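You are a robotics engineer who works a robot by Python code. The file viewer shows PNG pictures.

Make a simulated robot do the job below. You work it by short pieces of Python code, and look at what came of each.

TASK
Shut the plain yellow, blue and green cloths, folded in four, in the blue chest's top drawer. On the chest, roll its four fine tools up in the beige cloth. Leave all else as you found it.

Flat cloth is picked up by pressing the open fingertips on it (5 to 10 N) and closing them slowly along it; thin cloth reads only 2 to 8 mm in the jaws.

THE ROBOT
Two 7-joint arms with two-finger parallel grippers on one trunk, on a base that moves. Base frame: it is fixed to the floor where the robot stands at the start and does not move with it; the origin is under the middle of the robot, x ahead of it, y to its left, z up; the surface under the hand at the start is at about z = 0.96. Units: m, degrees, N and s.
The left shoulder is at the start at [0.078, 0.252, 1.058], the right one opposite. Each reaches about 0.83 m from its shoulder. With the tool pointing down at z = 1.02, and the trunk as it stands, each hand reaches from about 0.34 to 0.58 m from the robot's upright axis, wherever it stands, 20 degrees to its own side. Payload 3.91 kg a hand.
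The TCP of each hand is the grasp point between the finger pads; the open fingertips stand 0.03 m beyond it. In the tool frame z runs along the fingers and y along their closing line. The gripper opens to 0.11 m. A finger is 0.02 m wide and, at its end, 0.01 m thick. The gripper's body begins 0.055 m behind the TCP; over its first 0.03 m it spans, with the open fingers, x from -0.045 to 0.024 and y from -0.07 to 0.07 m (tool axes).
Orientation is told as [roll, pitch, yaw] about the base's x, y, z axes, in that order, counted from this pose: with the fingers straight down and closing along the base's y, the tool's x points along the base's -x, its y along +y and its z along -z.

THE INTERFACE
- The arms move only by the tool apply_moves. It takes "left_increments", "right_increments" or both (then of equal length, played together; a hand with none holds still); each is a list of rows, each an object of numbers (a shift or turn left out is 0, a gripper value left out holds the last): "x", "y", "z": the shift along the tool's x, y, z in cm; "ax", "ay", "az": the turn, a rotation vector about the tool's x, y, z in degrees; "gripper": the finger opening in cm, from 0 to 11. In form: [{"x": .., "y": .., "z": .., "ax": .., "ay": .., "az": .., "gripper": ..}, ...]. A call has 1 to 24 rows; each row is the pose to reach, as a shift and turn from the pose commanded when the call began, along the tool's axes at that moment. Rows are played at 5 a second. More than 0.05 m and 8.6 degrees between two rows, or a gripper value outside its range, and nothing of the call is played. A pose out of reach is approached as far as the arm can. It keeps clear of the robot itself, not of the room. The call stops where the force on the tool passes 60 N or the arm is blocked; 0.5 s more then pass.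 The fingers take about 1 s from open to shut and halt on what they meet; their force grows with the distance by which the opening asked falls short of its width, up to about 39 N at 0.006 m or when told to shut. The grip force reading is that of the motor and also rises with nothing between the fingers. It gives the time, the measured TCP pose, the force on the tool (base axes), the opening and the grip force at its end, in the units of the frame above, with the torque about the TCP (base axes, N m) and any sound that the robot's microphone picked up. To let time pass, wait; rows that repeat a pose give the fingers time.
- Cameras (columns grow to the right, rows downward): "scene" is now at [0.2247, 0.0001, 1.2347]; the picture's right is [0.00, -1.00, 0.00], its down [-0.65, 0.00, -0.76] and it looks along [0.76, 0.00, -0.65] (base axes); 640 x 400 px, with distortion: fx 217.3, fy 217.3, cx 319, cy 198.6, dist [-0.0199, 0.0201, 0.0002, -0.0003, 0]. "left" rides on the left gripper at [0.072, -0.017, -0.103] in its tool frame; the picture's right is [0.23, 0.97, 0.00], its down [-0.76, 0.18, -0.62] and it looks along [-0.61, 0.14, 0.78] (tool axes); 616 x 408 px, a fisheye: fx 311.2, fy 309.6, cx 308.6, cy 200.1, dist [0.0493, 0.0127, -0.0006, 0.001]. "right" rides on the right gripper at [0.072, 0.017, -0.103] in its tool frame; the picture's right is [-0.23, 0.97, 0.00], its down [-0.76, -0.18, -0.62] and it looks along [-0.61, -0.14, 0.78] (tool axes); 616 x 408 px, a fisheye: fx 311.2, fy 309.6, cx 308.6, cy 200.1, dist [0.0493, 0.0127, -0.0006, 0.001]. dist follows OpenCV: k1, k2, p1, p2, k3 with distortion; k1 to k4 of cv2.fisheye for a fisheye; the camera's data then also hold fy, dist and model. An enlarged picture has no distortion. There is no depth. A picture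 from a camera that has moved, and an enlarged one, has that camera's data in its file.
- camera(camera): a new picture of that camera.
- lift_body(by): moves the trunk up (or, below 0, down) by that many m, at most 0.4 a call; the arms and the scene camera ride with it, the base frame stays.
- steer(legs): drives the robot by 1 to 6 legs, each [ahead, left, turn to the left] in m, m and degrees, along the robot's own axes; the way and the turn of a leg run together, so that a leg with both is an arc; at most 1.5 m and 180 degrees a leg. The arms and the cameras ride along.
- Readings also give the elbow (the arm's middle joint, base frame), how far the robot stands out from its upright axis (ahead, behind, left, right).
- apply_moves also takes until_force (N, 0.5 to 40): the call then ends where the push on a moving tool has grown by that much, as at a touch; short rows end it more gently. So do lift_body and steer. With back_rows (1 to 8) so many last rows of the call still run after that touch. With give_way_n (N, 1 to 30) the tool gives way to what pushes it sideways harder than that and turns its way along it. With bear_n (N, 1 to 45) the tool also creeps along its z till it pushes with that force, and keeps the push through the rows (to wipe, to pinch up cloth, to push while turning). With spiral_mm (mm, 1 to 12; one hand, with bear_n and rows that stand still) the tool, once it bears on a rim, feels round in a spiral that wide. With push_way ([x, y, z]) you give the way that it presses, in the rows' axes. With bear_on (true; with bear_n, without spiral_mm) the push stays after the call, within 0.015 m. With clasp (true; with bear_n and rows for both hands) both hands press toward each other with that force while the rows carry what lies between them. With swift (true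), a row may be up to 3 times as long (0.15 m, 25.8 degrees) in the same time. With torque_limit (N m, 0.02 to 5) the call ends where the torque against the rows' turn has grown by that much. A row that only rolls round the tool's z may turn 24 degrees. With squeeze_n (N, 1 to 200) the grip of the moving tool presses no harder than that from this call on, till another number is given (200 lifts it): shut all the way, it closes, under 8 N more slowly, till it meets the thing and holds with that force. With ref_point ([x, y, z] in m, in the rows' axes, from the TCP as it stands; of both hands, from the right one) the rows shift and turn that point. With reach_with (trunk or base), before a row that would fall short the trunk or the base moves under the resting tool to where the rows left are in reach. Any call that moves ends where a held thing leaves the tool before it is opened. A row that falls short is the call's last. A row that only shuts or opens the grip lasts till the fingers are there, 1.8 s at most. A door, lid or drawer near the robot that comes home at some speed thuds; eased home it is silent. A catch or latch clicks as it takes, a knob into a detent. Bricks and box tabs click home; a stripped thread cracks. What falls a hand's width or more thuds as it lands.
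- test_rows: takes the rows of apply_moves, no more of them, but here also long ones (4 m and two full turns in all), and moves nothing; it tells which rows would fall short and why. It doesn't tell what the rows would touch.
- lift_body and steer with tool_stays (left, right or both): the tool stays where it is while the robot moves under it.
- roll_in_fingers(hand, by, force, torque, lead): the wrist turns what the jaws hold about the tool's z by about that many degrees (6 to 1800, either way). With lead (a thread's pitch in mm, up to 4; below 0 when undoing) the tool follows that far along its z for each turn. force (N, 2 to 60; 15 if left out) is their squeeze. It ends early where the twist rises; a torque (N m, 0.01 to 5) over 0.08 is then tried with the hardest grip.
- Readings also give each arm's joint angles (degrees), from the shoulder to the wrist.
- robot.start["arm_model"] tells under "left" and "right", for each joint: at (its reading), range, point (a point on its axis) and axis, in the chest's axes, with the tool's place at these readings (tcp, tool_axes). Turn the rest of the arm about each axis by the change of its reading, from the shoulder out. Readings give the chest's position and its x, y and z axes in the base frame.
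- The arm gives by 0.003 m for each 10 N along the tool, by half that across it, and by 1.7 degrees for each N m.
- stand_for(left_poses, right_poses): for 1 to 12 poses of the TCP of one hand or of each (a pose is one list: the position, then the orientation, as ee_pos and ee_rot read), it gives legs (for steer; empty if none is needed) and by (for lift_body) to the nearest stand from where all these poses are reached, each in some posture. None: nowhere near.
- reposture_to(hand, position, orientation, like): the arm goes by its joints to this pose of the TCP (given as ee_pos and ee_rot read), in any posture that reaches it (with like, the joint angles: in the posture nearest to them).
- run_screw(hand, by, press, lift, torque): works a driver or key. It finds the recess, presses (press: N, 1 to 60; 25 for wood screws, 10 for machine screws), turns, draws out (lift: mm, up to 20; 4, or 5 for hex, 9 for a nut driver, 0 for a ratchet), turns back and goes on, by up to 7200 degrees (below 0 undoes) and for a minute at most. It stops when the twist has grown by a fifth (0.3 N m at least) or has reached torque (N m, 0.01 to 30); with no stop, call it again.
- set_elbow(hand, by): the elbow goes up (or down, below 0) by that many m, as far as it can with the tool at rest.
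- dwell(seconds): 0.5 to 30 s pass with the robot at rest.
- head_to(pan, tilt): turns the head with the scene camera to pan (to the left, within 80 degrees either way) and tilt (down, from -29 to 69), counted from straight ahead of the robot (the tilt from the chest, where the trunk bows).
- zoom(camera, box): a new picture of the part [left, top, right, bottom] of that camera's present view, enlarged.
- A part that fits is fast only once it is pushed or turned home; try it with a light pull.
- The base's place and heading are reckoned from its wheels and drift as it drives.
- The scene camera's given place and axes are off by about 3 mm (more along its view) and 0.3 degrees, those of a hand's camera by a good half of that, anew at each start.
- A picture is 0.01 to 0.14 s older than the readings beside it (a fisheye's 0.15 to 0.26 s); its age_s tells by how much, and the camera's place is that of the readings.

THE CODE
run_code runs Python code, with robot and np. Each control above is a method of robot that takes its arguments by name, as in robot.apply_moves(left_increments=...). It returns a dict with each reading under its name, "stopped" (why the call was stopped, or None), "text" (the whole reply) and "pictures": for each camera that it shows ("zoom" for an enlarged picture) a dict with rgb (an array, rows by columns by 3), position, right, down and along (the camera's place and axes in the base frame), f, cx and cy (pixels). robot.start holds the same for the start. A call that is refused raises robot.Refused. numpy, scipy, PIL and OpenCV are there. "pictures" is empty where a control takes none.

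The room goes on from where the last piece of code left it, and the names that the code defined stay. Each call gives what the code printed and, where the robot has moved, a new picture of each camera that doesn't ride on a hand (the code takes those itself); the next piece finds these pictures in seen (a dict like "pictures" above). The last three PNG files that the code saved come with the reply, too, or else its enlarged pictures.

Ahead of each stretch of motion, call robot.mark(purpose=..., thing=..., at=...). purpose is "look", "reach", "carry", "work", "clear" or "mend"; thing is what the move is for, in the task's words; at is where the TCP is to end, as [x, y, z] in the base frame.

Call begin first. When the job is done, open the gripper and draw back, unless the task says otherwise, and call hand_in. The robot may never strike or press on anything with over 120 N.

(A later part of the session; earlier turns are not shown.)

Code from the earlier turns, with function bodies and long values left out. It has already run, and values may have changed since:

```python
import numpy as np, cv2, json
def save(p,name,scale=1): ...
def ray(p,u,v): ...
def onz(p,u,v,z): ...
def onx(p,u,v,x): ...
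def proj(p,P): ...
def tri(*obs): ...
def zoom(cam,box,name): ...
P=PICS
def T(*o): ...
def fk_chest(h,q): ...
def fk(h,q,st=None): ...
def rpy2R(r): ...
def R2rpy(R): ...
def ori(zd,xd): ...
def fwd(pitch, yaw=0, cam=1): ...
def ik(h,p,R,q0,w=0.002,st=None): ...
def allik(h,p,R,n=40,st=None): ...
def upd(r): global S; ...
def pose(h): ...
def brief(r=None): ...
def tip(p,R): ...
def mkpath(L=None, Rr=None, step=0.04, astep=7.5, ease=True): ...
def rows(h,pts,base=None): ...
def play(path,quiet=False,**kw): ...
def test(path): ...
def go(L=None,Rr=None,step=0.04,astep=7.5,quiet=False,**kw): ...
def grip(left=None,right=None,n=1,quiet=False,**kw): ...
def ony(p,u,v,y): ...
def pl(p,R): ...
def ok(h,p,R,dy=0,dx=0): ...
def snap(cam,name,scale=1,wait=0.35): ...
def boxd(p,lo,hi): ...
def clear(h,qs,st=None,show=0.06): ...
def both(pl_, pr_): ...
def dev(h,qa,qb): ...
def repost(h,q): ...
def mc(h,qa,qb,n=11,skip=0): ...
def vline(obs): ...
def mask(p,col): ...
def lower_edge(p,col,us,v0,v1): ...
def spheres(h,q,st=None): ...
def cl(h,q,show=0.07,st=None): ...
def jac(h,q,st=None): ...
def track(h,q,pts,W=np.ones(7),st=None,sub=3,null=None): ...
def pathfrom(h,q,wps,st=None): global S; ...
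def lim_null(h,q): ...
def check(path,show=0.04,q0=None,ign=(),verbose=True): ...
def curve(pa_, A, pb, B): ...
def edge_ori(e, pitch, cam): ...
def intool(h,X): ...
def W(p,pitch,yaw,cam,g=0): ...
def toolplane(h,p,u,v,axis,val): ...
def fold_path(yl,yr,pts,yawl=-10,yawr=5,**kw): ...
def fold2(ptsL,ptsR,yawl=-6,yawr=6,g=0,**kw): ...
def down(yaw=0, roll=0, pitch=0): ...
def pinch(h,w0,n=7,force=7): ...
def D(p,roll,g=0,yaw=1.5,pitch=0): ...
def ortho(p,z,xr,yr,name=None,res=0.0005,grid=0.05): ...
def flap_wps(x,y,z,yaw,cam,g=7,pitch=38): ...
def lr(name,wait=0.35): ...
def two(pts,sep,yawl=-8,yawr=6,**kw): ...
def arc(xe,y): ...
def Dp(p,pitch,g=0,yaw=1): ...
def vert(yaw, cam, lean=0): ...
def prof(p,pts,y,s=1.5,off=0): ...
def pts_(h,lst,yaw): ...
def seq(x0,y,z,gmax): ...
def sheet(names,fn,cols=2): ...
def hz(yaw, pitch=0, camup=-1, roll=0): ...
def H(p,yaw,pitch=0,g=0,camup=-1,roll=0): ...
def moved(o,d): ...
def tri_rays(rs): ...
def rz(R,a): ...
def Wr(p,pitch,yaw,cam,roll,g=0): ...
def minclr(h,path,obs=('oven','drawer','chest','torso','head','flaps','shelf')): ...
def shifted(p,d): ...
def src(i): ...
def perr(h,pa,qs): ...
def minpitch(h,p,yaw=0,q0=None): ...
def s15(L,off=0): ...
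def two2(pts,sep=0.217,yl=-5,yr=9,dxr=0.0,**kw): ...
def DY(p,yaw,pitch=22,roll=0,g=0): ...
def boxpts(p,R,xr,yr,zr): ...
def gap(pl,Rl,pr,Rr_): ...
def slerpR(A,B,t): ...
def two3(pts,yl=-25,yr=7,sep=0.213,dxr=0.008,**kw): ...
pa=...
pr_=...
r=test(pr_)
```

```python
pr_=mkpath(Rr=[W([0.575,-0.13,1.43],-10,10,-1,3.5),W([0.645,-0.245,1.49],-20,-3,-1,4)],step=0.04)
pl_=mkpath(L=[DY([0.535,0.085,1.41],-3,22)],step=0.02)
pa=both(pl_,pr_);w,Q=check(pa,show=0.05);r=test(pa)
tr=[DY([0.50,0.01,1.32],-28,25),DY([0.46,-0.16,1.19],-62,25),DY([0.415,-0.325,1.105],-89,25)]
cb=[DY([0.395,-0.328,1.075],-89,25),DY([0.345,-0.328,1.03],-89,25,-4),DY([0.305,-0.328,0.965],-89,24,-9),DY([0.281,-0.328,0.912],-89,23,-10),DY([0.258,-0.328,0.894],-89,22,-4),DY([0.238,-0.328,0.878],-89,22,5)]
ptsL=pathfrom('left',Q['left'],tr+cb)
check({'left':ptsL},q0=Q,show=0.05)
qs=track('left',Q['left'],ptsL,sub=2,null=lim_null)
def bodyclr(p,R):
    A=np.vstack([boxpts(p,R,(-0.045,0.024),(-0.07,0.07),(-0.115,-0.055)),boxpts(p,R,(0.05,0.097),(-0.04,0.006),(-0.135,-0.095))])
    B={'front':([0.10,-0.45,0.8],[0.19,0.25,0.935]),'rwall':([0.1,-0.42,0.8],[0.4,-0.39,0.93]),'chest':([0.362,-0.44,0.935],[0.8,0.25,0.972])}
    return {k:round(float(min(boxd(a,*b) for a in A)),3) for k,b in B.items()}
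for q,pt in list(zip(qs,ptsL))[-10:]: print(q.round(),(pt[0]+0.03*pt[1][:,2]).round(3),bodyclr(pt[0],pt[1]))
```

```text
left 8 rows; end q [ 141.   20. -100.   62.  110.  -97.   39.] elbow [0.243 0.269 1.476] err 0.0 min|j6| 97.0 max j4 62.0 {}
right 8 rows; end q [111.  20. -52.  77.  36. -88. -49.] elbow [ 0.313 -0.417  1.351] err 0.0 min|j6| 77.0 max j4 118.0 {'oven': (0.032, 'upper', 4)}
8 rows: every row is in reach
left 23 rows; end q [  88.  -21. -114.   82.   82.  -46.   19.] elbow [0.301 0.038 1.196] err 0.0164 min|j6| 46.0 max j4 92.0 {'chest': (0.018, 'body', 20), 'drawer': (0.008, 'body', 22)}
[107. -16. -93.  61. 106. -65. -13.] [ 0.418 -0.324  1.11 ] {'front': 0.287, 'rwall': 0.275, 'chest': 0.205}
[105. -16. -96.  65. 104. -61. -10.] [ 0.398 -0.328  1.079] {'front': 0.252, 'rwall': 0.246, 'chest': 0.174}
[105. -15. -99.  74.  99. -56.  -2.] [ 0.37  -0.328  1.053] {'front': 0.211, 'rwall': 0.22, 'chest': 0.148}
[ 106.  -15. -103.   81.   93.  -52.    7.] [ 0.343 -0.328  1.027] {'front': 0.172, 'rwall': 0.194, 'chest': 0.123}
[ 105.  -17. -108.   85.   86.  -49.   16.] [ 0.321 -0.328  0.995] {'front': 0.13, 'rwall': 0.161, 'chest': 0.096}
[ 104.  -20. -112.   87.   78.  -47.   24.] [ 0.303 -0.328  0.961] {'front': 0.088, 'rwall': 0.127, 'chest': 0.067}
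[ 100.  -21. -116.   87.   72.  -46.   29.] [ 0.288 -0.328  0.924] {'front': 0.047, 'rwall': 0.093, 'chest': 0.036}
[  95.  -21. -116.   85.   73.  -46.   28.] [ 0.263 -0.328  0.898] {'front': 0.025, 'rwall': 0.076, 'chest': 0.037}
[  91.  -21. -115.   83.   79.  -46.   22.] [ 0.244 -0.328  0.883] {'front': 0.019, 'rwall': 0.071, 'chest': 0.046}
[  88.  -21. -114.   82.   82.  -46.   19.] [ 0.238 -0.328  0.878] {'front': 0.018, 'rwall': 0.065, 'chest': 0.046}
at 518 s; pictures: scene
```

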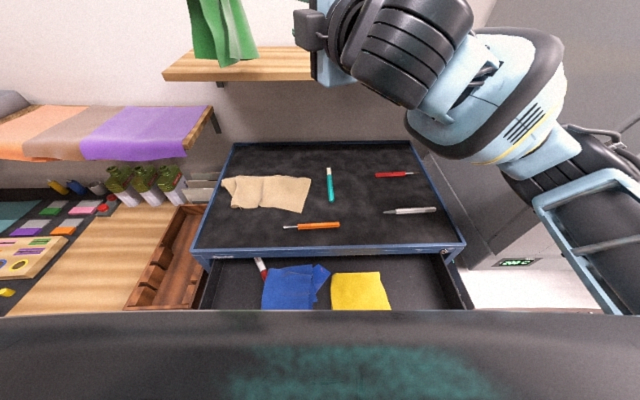

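```python
assert 'every row' in r['text']
play(pa,quiet=True)
robot.mark(purpose='carry',thing='the green cloth',at=DY([0.238,-0.326,0.876],-89,24,4)[0].tolist())
tr=[DY([0.50,0.01,1.32],-28,26),DY([0.46,-0.16,1.19],-62,27),DY([0.41,-0.326,1.105],-89,27)]
cb=[DY([0.39,-0.326,1.075],-89,27),DY([0.345,-0.326,1.03],-89,27,-3),DY([0.305,-0.326,0.965],-89,26,-6),DY([0.281,-0.326,0.912],-89,25,-6),DY([0.258,-0.326,0.894],-89,24,-2),DY([0.238,-0.326,0.878],-89,24,4)]
pall=mkpath(L=tr+cb,step=0.03);check(pall,show=0.05);r=test(pall)
print([bodyclr(p,R) for p,R,g in pall['left'][-4:]])
pa=mkpath(L=tr,step=0.03,astep=6);w,Q=check(pa,show=0.05)
if 'every row' in r['text'] and w>0.02:
    play(pa)
    snap('left','l1',2,wait=0.8);snap('scene','s2',2,wait=0)
```

```text
left 28 rows; end q [  89.  -20. -115.   84.   78.  -44.   22.] elbow [0.304 0.044 1.197] err 0.0 min|j6| 44.0 max j4 93.0 {'chest': (0.023, 'body', 25), 'drawer': (0.008, 'body', 27)}
28 rows: every row is in reach
[{'front': 0.059, 'rwall': 0.106, 'chest': 0.034}, {'front': 0.034, 'rwall': 0.088, 'chest': 0.025}, {'front': 0.021, 'rwall': 0.078, 'chest': 0.042}, {'front': 0.015, 'rwall': 0.07, 'chest': 0.047}]
left 19 rows; end q [106. -14. -93.  64. 104. -63. -12.] elbow [0.317 0.069 1.3  ] err 0.0 min|j6| 62.0 max j4 93.0 {}
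t 524.5 stopped: None base [0.0012, -0.0698, -0.0] chest [-0.0143, -0.071, 1.2605] out [0.66, 0.28, 0.32, 0.43]
  L [ 0.4105 -0.3127  1.1319] tip [ 0.4106 -0.3264  1.1052] z [ 0.   -0.46 -0.89] x [-0.02  0.89 -0.46] w 0.0031 gf 38.8 F [-0.2, -0.7, -0.1]
     q [106.0, -14.6, -93.1, 63.8, 105.3, -62.3, -12.1] elb [0.317, 0.068, 1.302]
  R [ 0.617  -0.2432  1.4997] tip [ 0.6451 -0.2446  1.4893] z [ 0.94 -0.05 -0.35] x [-0.05 -1.   -0.  ] w 0.0409 gf 0.1 F [1.5, -1.2, -2.2]
     q [111.2, 20.4, -52.3, 77.0, 36.1, -87.8, -48.7] elb [0.3122, -0.417, 1.3509]
  ! left joints allow a turn about the tool's z of: [160.0, -140.0]
  ! stops so far: 1
at 526 s; pictures: scene, l1.png, s2.png
```

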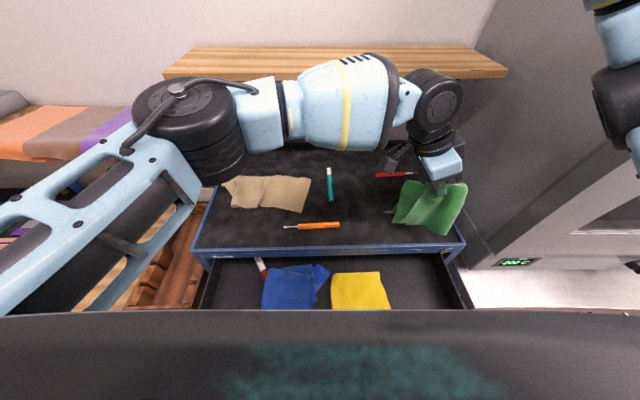

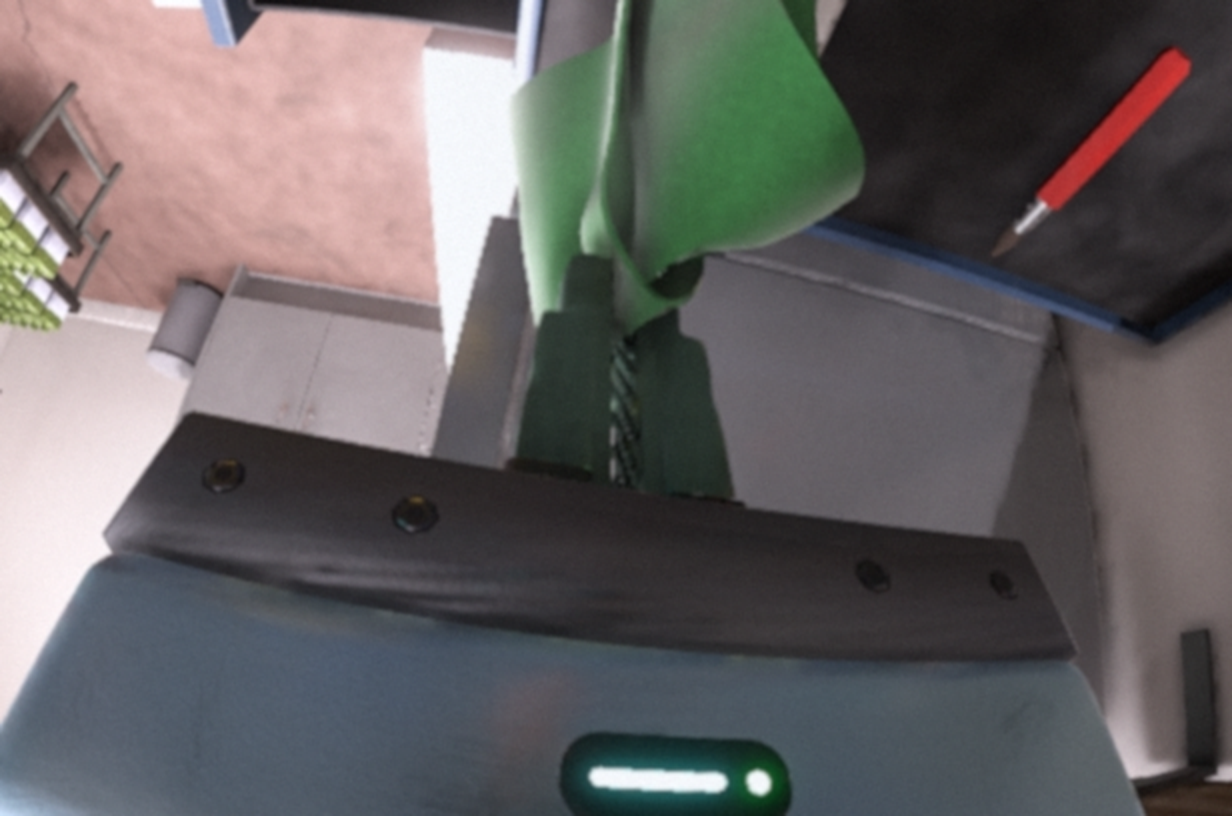

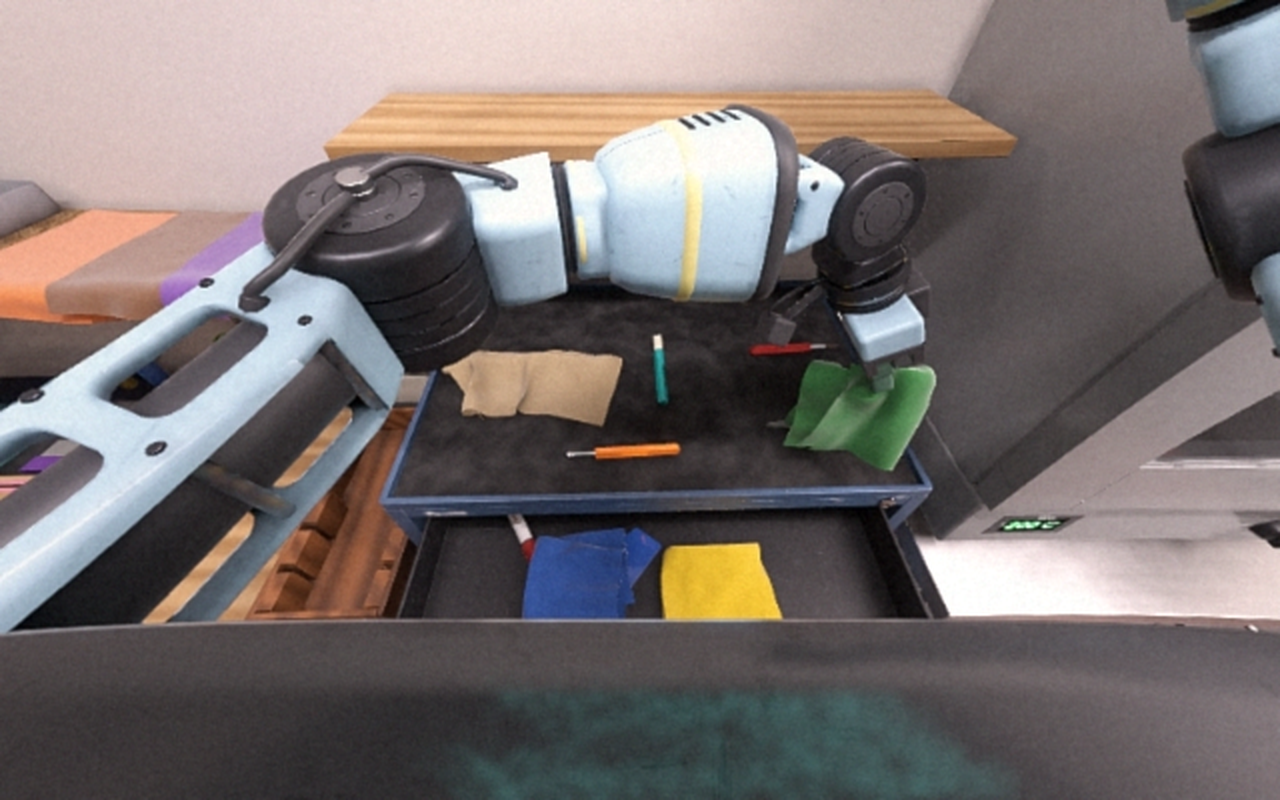

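```python
zoom('scene',[380,170,480,245],'zs')
for nm,(u,v),x in [('crest right',(934,371),0.41),('bottom right',(891,470),0.375),('bottom left',(783,446),0.41),('crest left',(810,363),0.42)]:
    print(nm,onx(P['s2'],u/2,v/2,x).round(3))
print(T(('s2',891,470,2),('l1',512,95,2)))
print('yellow right edge',onz(P['s2'],380,272,0.856).round(3),onz(P['s2'],391,309,0.856).round(3),'wall foot',onz(P['s2'],868/2,530/2,0.85).round(3),onz(P['s2'],898/2,612/2,0.85).round(3))
```

```text
crest right [ 0.41  -0.375  1.127]
bottom right [ 0.375 -0.374  0.996]
bottom left [ 0.41  -0.252  0.996]
crest left [ 0.42  -0.249  1.129]
(array([ 0.3656, -0.3598,  1.0071]), [0.0052, 0.0052])
yellow right edge [ 0.344 -0.24   0.856] [ 0.249 -0.25   0.856] wall foot [ 0.367 -0.401  0.85 ] [ 0.257 -0.4    0.85 ]
at 526 s; pictures: zs.png
```

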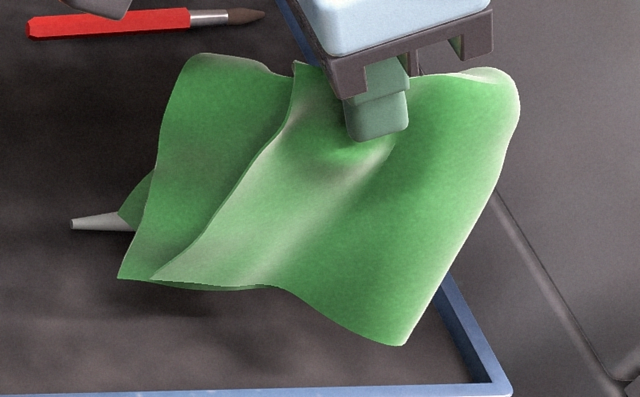

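```python
yy=-0.332
cb=[DY([0.388,yy,1.078],-89,27),DY([0.345,yy,1.03],-89,27,-3),DY([0.305,yy,0.965],-89,26,-5),DY([0.281,yy,0.914],-89,25,-5),DY([0.258,yy,0.896],-89,24,-1),DY([0.238,yy,0.881],-89,24,4)]
pa=mkpath(L=cb,step=[0.014,0.018,0.018,0.014,0.010,0.008],astep=5);check(pa,show=0.05);r=test(pa)
bc=[bodyclr(p,R) for p,R,g in pa['left']];print({k:min(b[k] for b in bc) for k in bc[0]})
if 'every row' in r['text']:
    play(pa)
    snap('left','l1',2,wait=0.6);zoom('scene',[360,230,480,320],'zs')
```

```text
left 22 rows; end q [  87.  -20. -112.   83.   77.  -46.   20.] elbow [0.302 0.043 1.189] err 0.0 min|j6| 45.0 max j4 85.0 {'chest': (0.022, 'body', 16), 'drawer': (0.011, 'body', 21)}
22 rows: every row is in reach
{'front': 0.018, 'rwall': 0.067, 'chest': 0.023}
t 530.3 stopped: None base [0.0012, -0.0698, -0.0] chest [-0.014, -0.0711, 1.2602] out [0.65, 0.28, 0.32, 0.43]
  L [ 0.2399 -0.3188  0.9084] tip [ 0.2384 -0.3309  0.881 ] z [-0.05 -0.4  -0.91] x [-0.04  0.91 -0.4 ] w 0.0031 gf 39.2 F [0.4, -0.8, -0.1]
     q [80.6, -17.6, -106.7, 83.2, 70.6, -53.5, 18.4] elb [0.298, 0.0529, 1.158]
  R [ 0.6168 -0.2434  1.4998] tip [ 0.6449 -0.2448  1.4895] z [ 0.94 -0.05 -0.34] x [-0.05 -1.    0.  ] w 0.0409 gf 0.1 F [1.4, -1.1, -2.0]
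     q [111.4, 20.4, -52.2, 77.0, 36.1, -87.9, -48.8] elb [0.3129, -0.417, 1.35]
  ! left joints allow a turn about the tool's z of: [20.0, -150.0]
  ! stops so far: 1
at 530 s; pictures: scene, l1.png, zs.png
```

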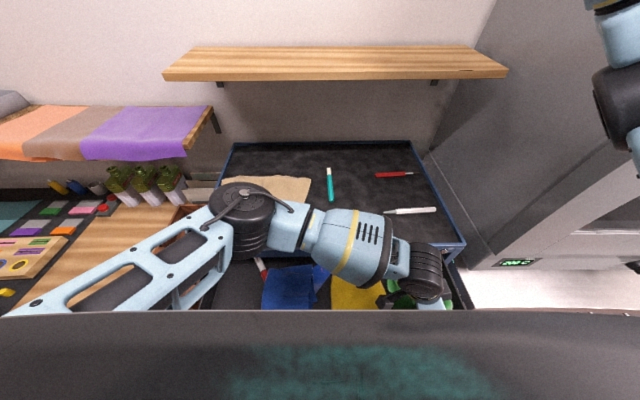

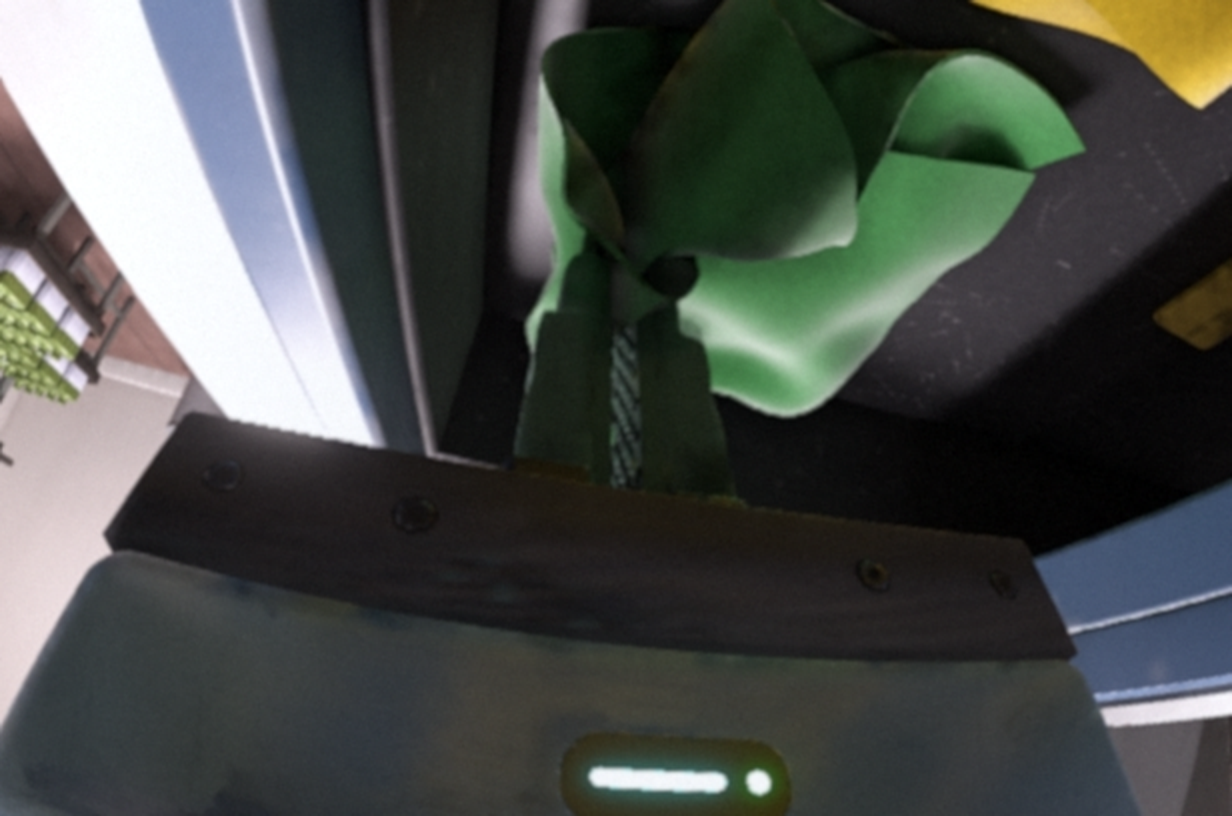

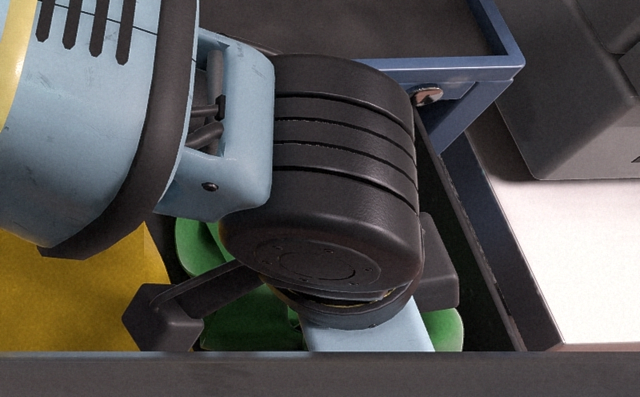

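```python
robot.mark(purpose='mend',thing='the green cloth',at=DY([0.30,yy,0.995],-89,27,-12)[0].tolist())
pa=mkpath(L=[DY([0.252,yy,0.925],-89,25,0),DY([0.275,yy,0.975],-89,27,-6),DY([0.30,yy,0.995],-89,27,-12)],step=0.016,astep=5);check(pa,show=0.05);r=test(pa)
assert 'every row' in r['text']
play(pa)
snap('left','l1',2,wait=0.6);zoom('scene',[360,210,480,320],'zs')
```

```text
left 10 rows; end q [ 93. -15. -99.  92.  64. -61.  22.] elbow [0.319 0.067 1.229] err 0.0 min|j6| 54.0 max j4 92.0 {'chest': (0.027, 'body', 0), 'drawer': (0.02, 'body', 0)}
10 rows: every row is in reach
t 532.8 stopped: None base [0.0012, -0.0698, -0.0] chest [-0.0141, -0.0711, 1.2603] out [0.65, 0.28, 0.32, 0.43]
  L [ 0.2944 -0.3179  1.0208] tip [ 0.3001 -0.3315  0.9947] z [ 0.19 -0.45 -0.87] x [ 0.08  0.89 -0.45] w 0.0031 gf 38.9 F [0.1, -1.0, 0.1]
     q [94.4, -14.9, -99.6, 91.7, 65.1, -59.8, 22.5] elb [0.319, 0.0669, 1.2338]
  R [ 0.6168 -0.2434  1.4998] tip [ 0.6449 -0.2448  1.4895] z [ 0.94 -0.05 -0.34] x [-0.05 -1.    0.  ] w 0.0409 gf 0.1 F [1.3, -1.0, -2.2]
     q [111.3, 20.4, -52.2, 77.0, 36.1, -87.9, -48.7] elb [0.3129, -0.417, 1.35]
  ! left joints allow a turn about the tool's z of: [70.0, -160.0]
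  ! stops so far: 1
at 534 s; pictures: scene, l1.png, zs.png
```

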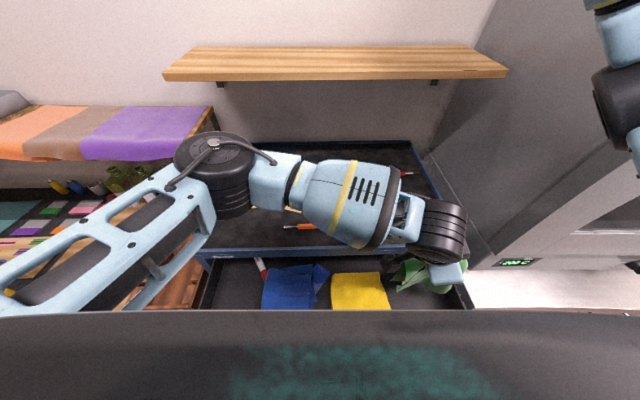

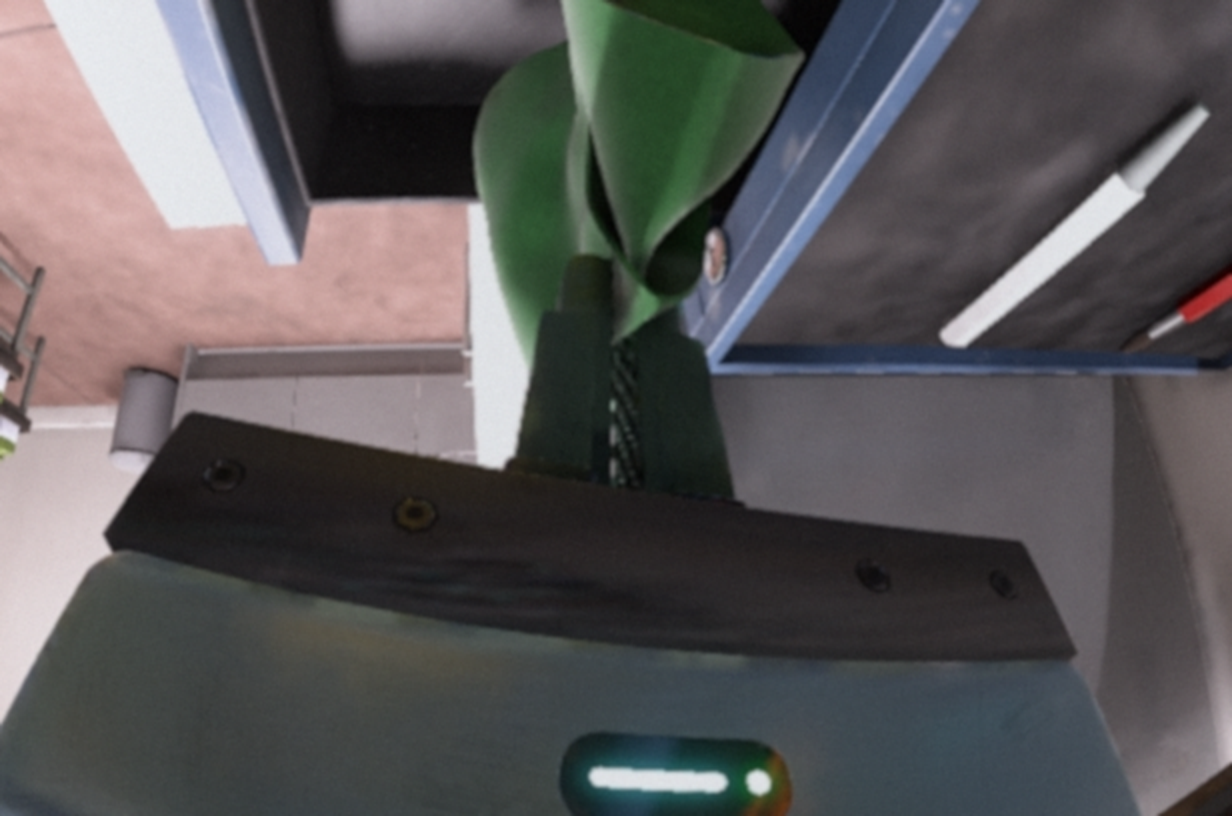

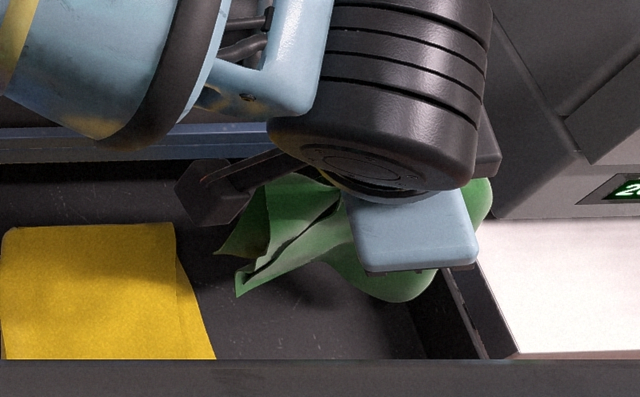

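```python
zoom('left',[190,0,450,20],'zl');zoom('scene',[385,250,465,300],'zs2')
print('far bulge',T(('l1',476,150,2),('zs',400,302,1)))
```

```text
far bulge (array([ 0.2644, -0.3554,  0.921 ]), [0.0003, 0.0003])
at 534 s; pictures: zl.png, zs2.png
```

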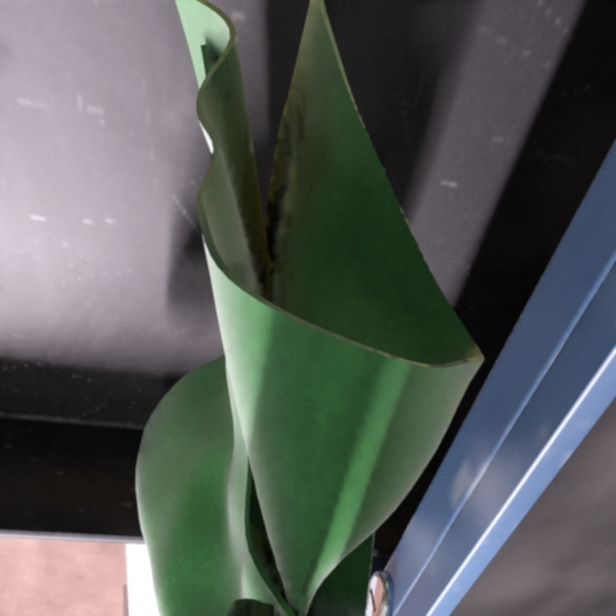

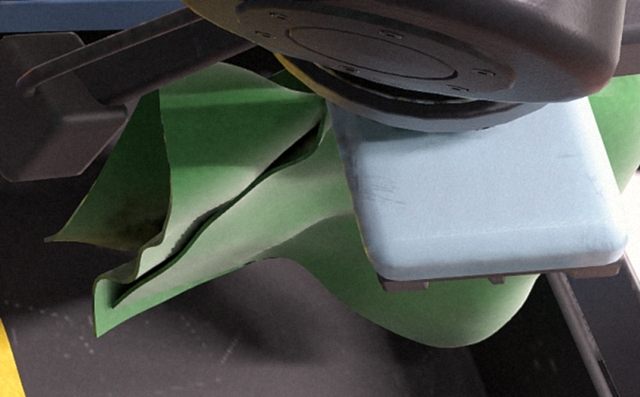

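```python
print('inner lead',T(('zs2',97,336,1),('zl',175,-8,1)))
print('outer lead',T(('zs2',112,305,1),('zl',204,45,1)))
print('inner trail',T(('zs2',45,240,1),('zl',318,-8,1)))
print('crest front',T(('zs2',160,92,1),('zl',482,358,1)))
for ro in (-18,-24):
    cb=[DY([0.343,yy,0.99],-89,27,ro),DY([0.345,yy,0.958],-89,27,ro),DY([0.305,yy,0.94],-89,27,ro+3),DY([0.265,yy,0.92],-89,26,-10),DY([0.232,yy,0.897],-89,25,-1),DY([0.213,yy,0.881],-89,24,6)]
    pa=mkpath(L=cb,step=0.014,astep=5);check(pa,show=0.05);r=test(pa)
    bc=[bodyclr(p,R) for p,R,g in pa['left']];print({k:min(b[k] for b in bc) for k in bc[0]})
```

```text
inner lead (array([ 0.2726, -0.2566,  0.905 ]), [0.0002, 0.0002])
outer lead (array([ 0.2773, -0.2586,  0.9173]), [0.0005, 0.0005])
inner trail (array([ 0.2968, -0.2463,  0.9156]), [0.0024, 0.0024])
crest front (array([ 0.3108, -0.2582,  0.9931]), [0.0025, 0.0025])
left 17 rows; end q [  76.  -17. -104.   85.   68.  -57.   20.] elbow [0.291 0.056 1.138] err 0.0 min|j6| 56.0 max j4 90.0 {'chest': (0.046, 'body', 15), 'drawer': (0.009, 'body', 16), 'torso': (0.046, 'body', 16)}
17 rows: every row is in reach
{'front': 0.017, 'rwall': 0.066, 'chest': 0.045}
left 17 rows; end q [  76.  -17. -104.   85.   68.  -57.   19.] elbow [0.291 0.056 1.136] err 0.0 min|j6| 57.0 max j4 91.0 {'chest': (0.046, 'body', 15), 'drawer': (0.009, 'body', 16), 'torso': (0.046, 'body', 16)}
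17 rows: every row is in reach
{'front': 0.017, 'rwall': 0.066, 'chest': 0.048}
at 534 s; pictures: scene
```

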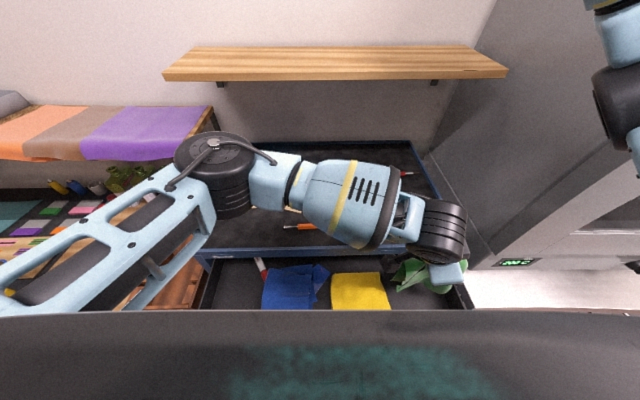

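```python
pa=mkpath(L=[DY([0.335,yy,0.992],-89,25,-24),DY([0.343,yy,0.972],-89,25,-30)],step=0.012,astep=5);check(pa,show=0.05);r=test(pa)
bc=[bodyclr(p,R) for p,R,g in pa['left']];print({k:min(b[k] for b in bc) for k in bc[0]})
if 'every row' in r['text']:
    play(pa)
    snap('left','l1',2,wait=0.6);zoom('left',[160,0,460,20],'zl');zoom('scene',[375,235,465,305],'zs2')
```

```text
left 6 rows; end q [  95.  -19. -107.   90.   47.  -63.   29.] elbow [0.311 0.047 1.233] err 0.0 min|j6| 60.0 max j4 91.0 {}
6 rows: every row is in reach
{'front': 0.083, 'rwall': 0.104, 'chest': 0.077}
t 536.1 stopped: None base [0.0012, -0.0698, -0.0] chest [-0.0138, -0.0711, 1.26] out [0.65, 0.28, 0.32, 0.43]
  L [ 0.33   -0.3198  0.9952] tip [ 0.3437 -0.3324  0.9716] z [ 0.46 -0.42 -0.79] x [ 0.2   0.91 -0.37] w 0.0031 gf 39.3 F [0.2, -1.7, 0.5]
     q [74.1, -15.3, -91.3, 89.7, 32.9, -76.9, 10.9] elb [0.2919, 0.0641, 1.1299]
  R [ 0.6167 -0.2434  1.4999] tip [ 0.6448 -0.2448  1.4896] z [ 0.94 -0.05 -0.34] x [-0.05 -1.    0.  ] w 0.0409 gf 0.0 F [1.6, -1.3, -2.1]
     q [111.5, 20.4, -52.2, 77.0, 36.1, -88.0, -48.8] elb [0.3129, -0.417, 1.35]
  ! left joints allow a turn about the tool's z of: [70.0, -30.0]
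  ! stops so far: 1
at 536 s; pictures: scene, l1.png, zl.png, zs2.png
```

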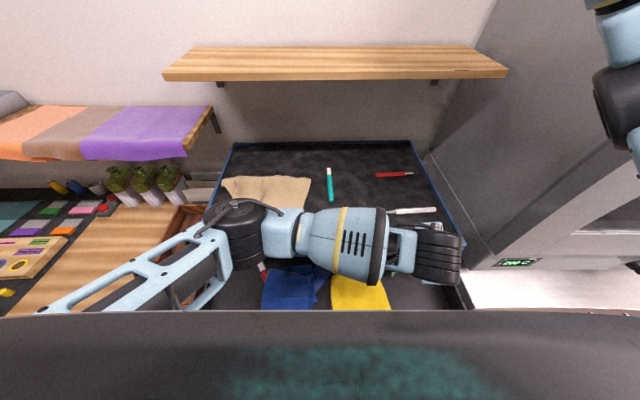

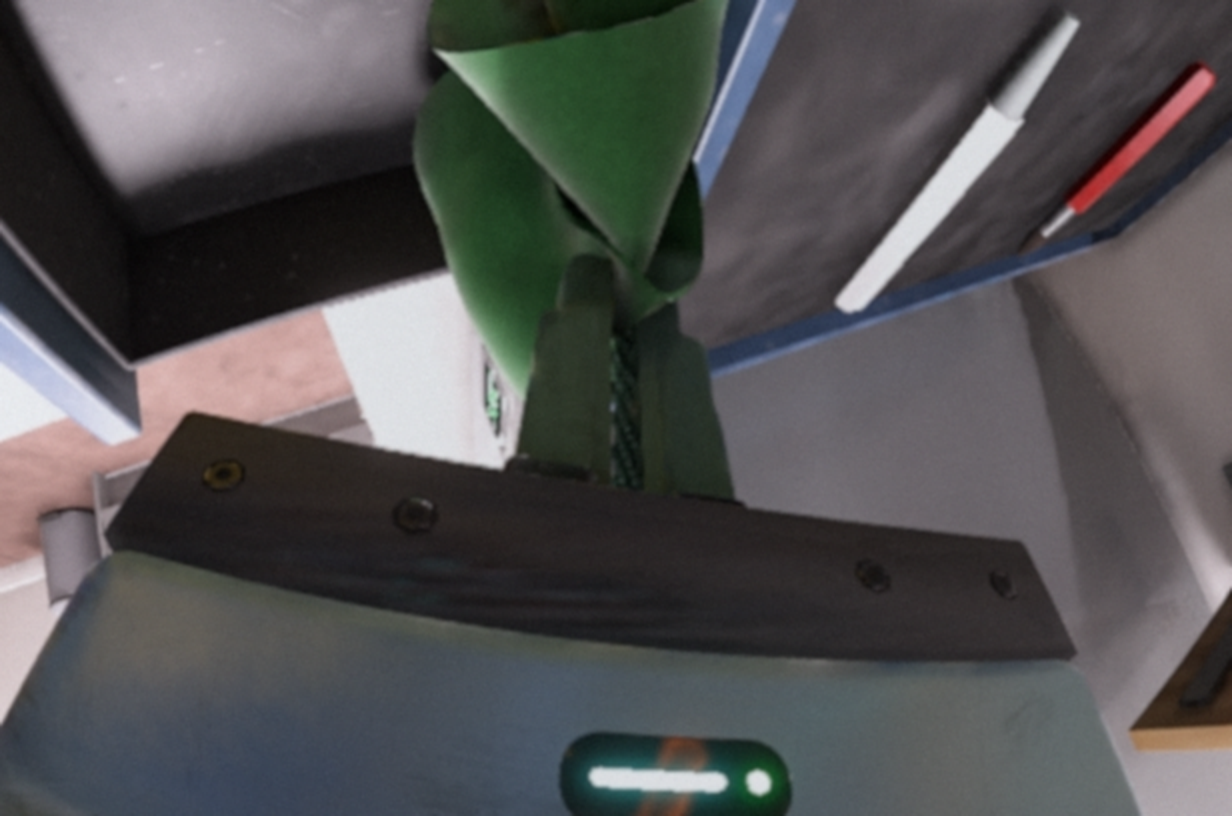

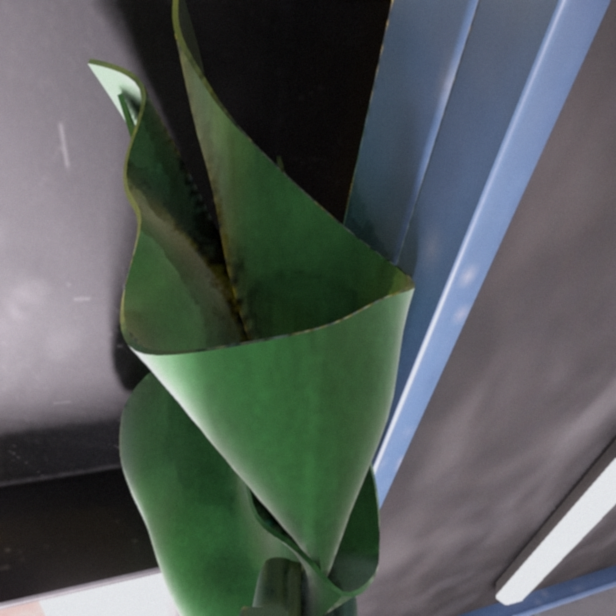

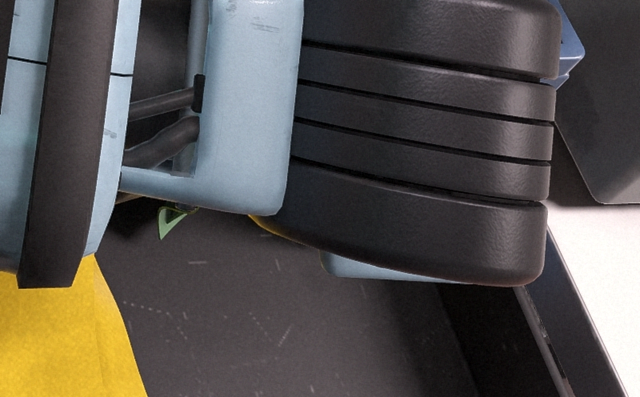

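```python
import inspect
brief() if False else None
print(pose('left'))
snap('scene','s0',2)
lr('a0')
```

```text
(array([ 0.33  , -0.3198,  0.9952]), array([[ 0.1997,  0.867 ,  0.4566],
       [ 0.9081,  0.0113, -0.4186],
       [-0.3681,  0.4982, -0.785 ]]))
at 536 s; pictures: s0.png, lra0.png
```

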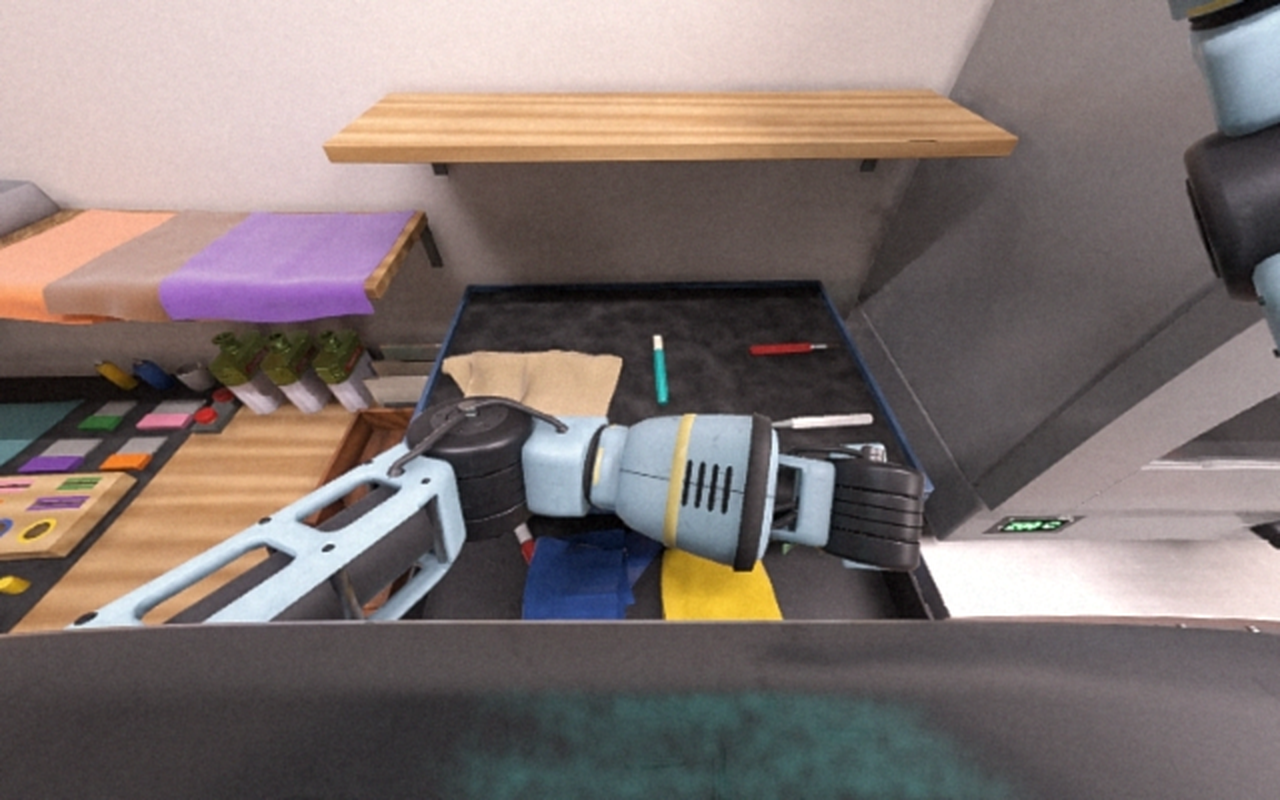

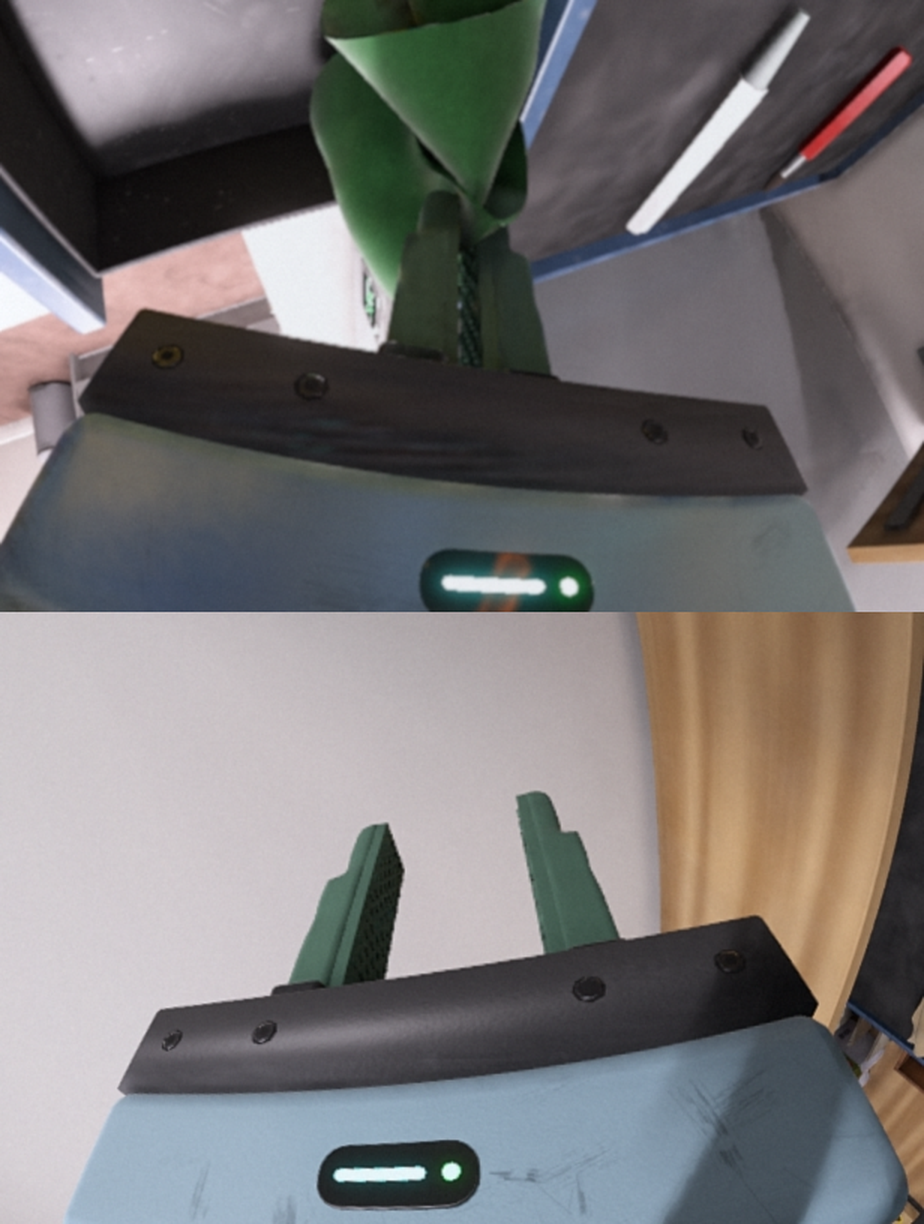

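```python
yy=-0.332
wps=[DY([0.345,yy,0.95],-89,25,-28),DY([0.305,yy,0.935],-89,27,-20),DY([0.265,yy,0.918],-89,26,-10),DY([0.232,yy,0.897],-89,25,-1),DY([0.213,yy,0.881],-89,24,6)]
for w in wps:
    print(np.round(w[0],3), round(bodyclr(w[0],w[1]),3) if np.isscalar(bodyclr(w[0],w[1])) else bodyclr(w[0],w[1]))
path=mkpath(L=wps,step=0.014)
print(type(path), len(path) if not isinstance(path,dict) else {k:len(v) for k,v in path.items()})
check(path); test(path)
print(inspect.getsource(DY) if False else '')
```

```text
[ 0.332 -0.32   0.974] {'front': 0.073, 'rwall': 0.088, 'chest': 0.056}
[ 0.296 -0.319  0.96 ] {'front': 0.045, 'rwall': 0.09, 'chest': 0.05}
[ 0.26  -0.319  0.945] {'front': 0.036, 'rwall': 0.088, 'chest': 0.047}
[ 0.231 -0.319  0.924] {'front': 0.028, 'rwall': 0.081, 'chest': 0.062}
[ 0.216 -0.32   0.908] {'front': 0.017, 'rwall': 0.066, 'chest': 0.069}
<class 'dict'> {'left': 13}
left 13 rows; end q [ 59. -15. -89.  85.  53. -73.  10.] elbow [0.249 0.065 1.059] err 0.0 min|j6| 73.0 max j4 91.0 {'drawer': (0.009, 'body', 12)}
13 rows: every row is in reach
at 536 s; pictures: scene
```

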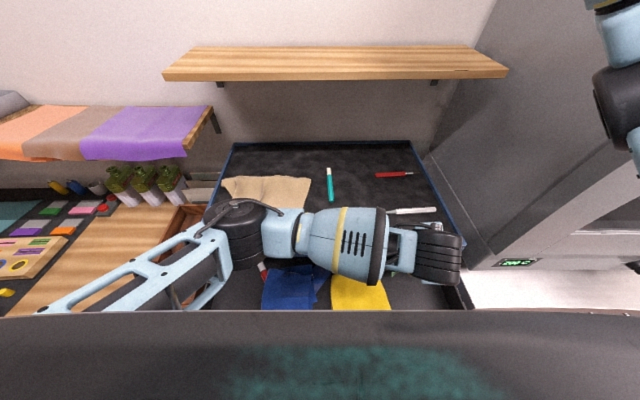

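```python
robot.mark(purpose='carry',thing='green cloth',at=[0.26,-0.319,0.945])
path=mkpath(L=wps[:3],step=0.014)
play(path)
lr('a1')
zoom('left',[150,0,450,200],'zl')
zoom('scene',[340,220,490,320],'zs')
```

```text
t 538.6 stopped: None base [0.0012, -0.0698, -0.0] chest [-0.0139, -0.0712, 1.26] out [0.65, 0.28, 0.32, 0.43]
  L [ 0.2599 -0.3193  0.9451] tip [ 0.265  -0.3321  0.9185] z [ 0.17 -0.43 -0.89] x [ 0.06  0.9  -0.42] w 0.0031 gf 38.6 F [0.3, -1.1, 0.2]
     q [65.4, -14.8, -90.3, 90.0, 42.9, -75.0, 12.5] elb [0.2711, 0.067, 1.088]
  R [ 0.6166 -0.2436  1.4999] tip [ 0.6447 -0.245   1.4896] z [ 0.94 -0.05 -0.34] x [-0.05 -1.    0.  ] w 0.0409 gf 0.0 F [1.4, -1.3, -2.2]
     q [111.5, 20.4, -52.2, 77.0, 36.1, -88.0, -48.8] elb [0.3129, -0.417, 1.35]
  ! left joints allow a turn about the tool's z of: [100.0, -20.0]
  ! stops so far: 1
at 539 s; pictures: scene, lra1.png, zl.png, zs.png
```

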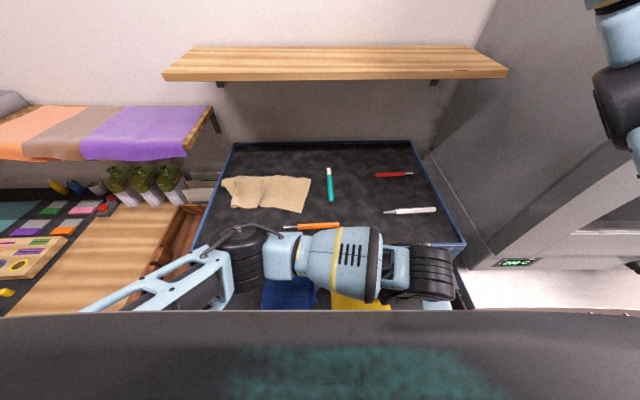

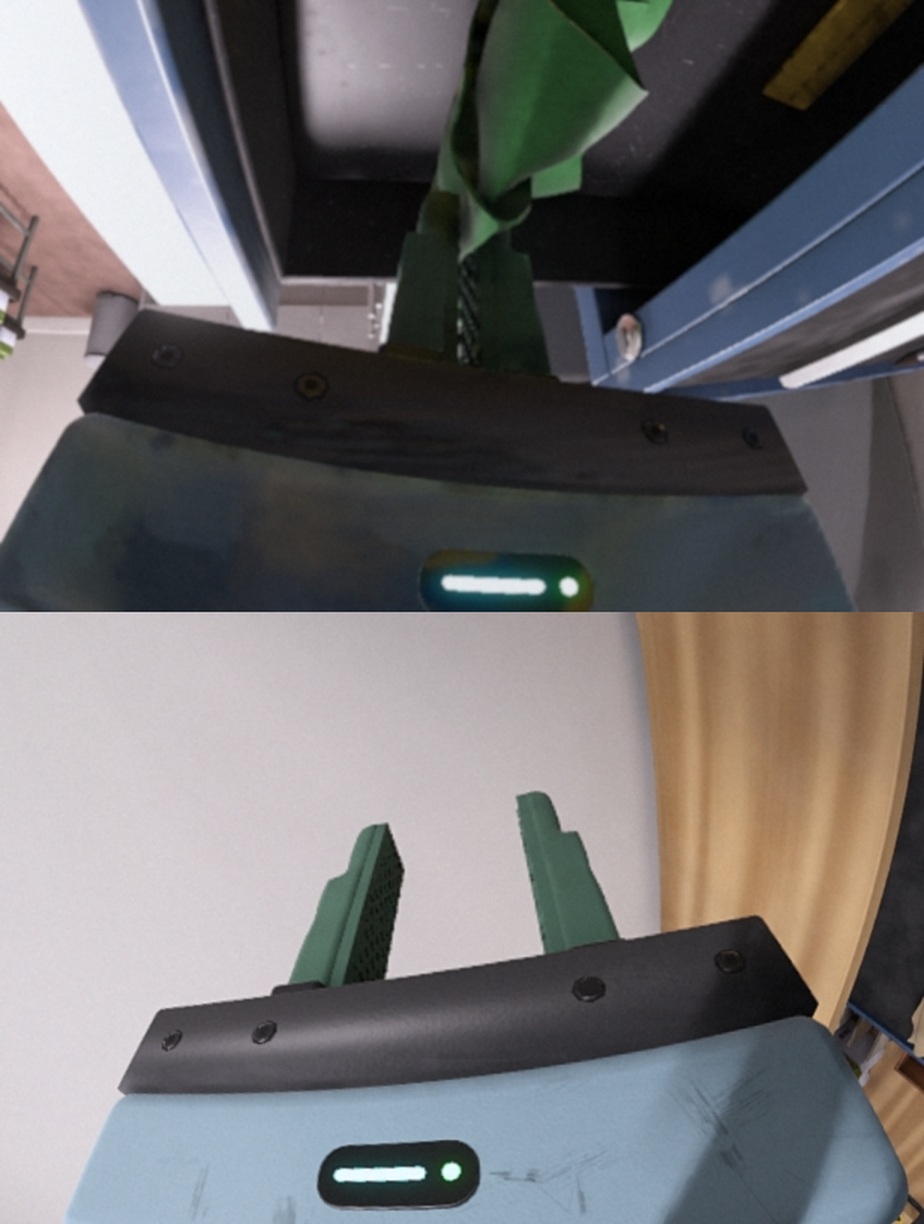

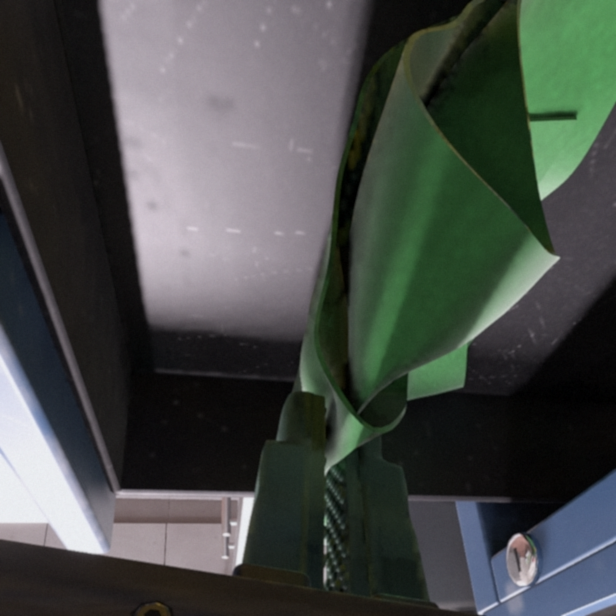

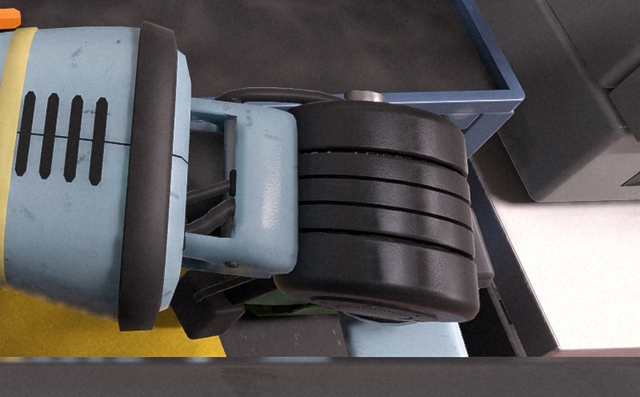

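```python
zoom('left',[230,0,520,60],'zl')
zoom('left',[200,0,500,20],'zl2')
```

```text
at 539 s; pictures: zl.png, zl2.png
```

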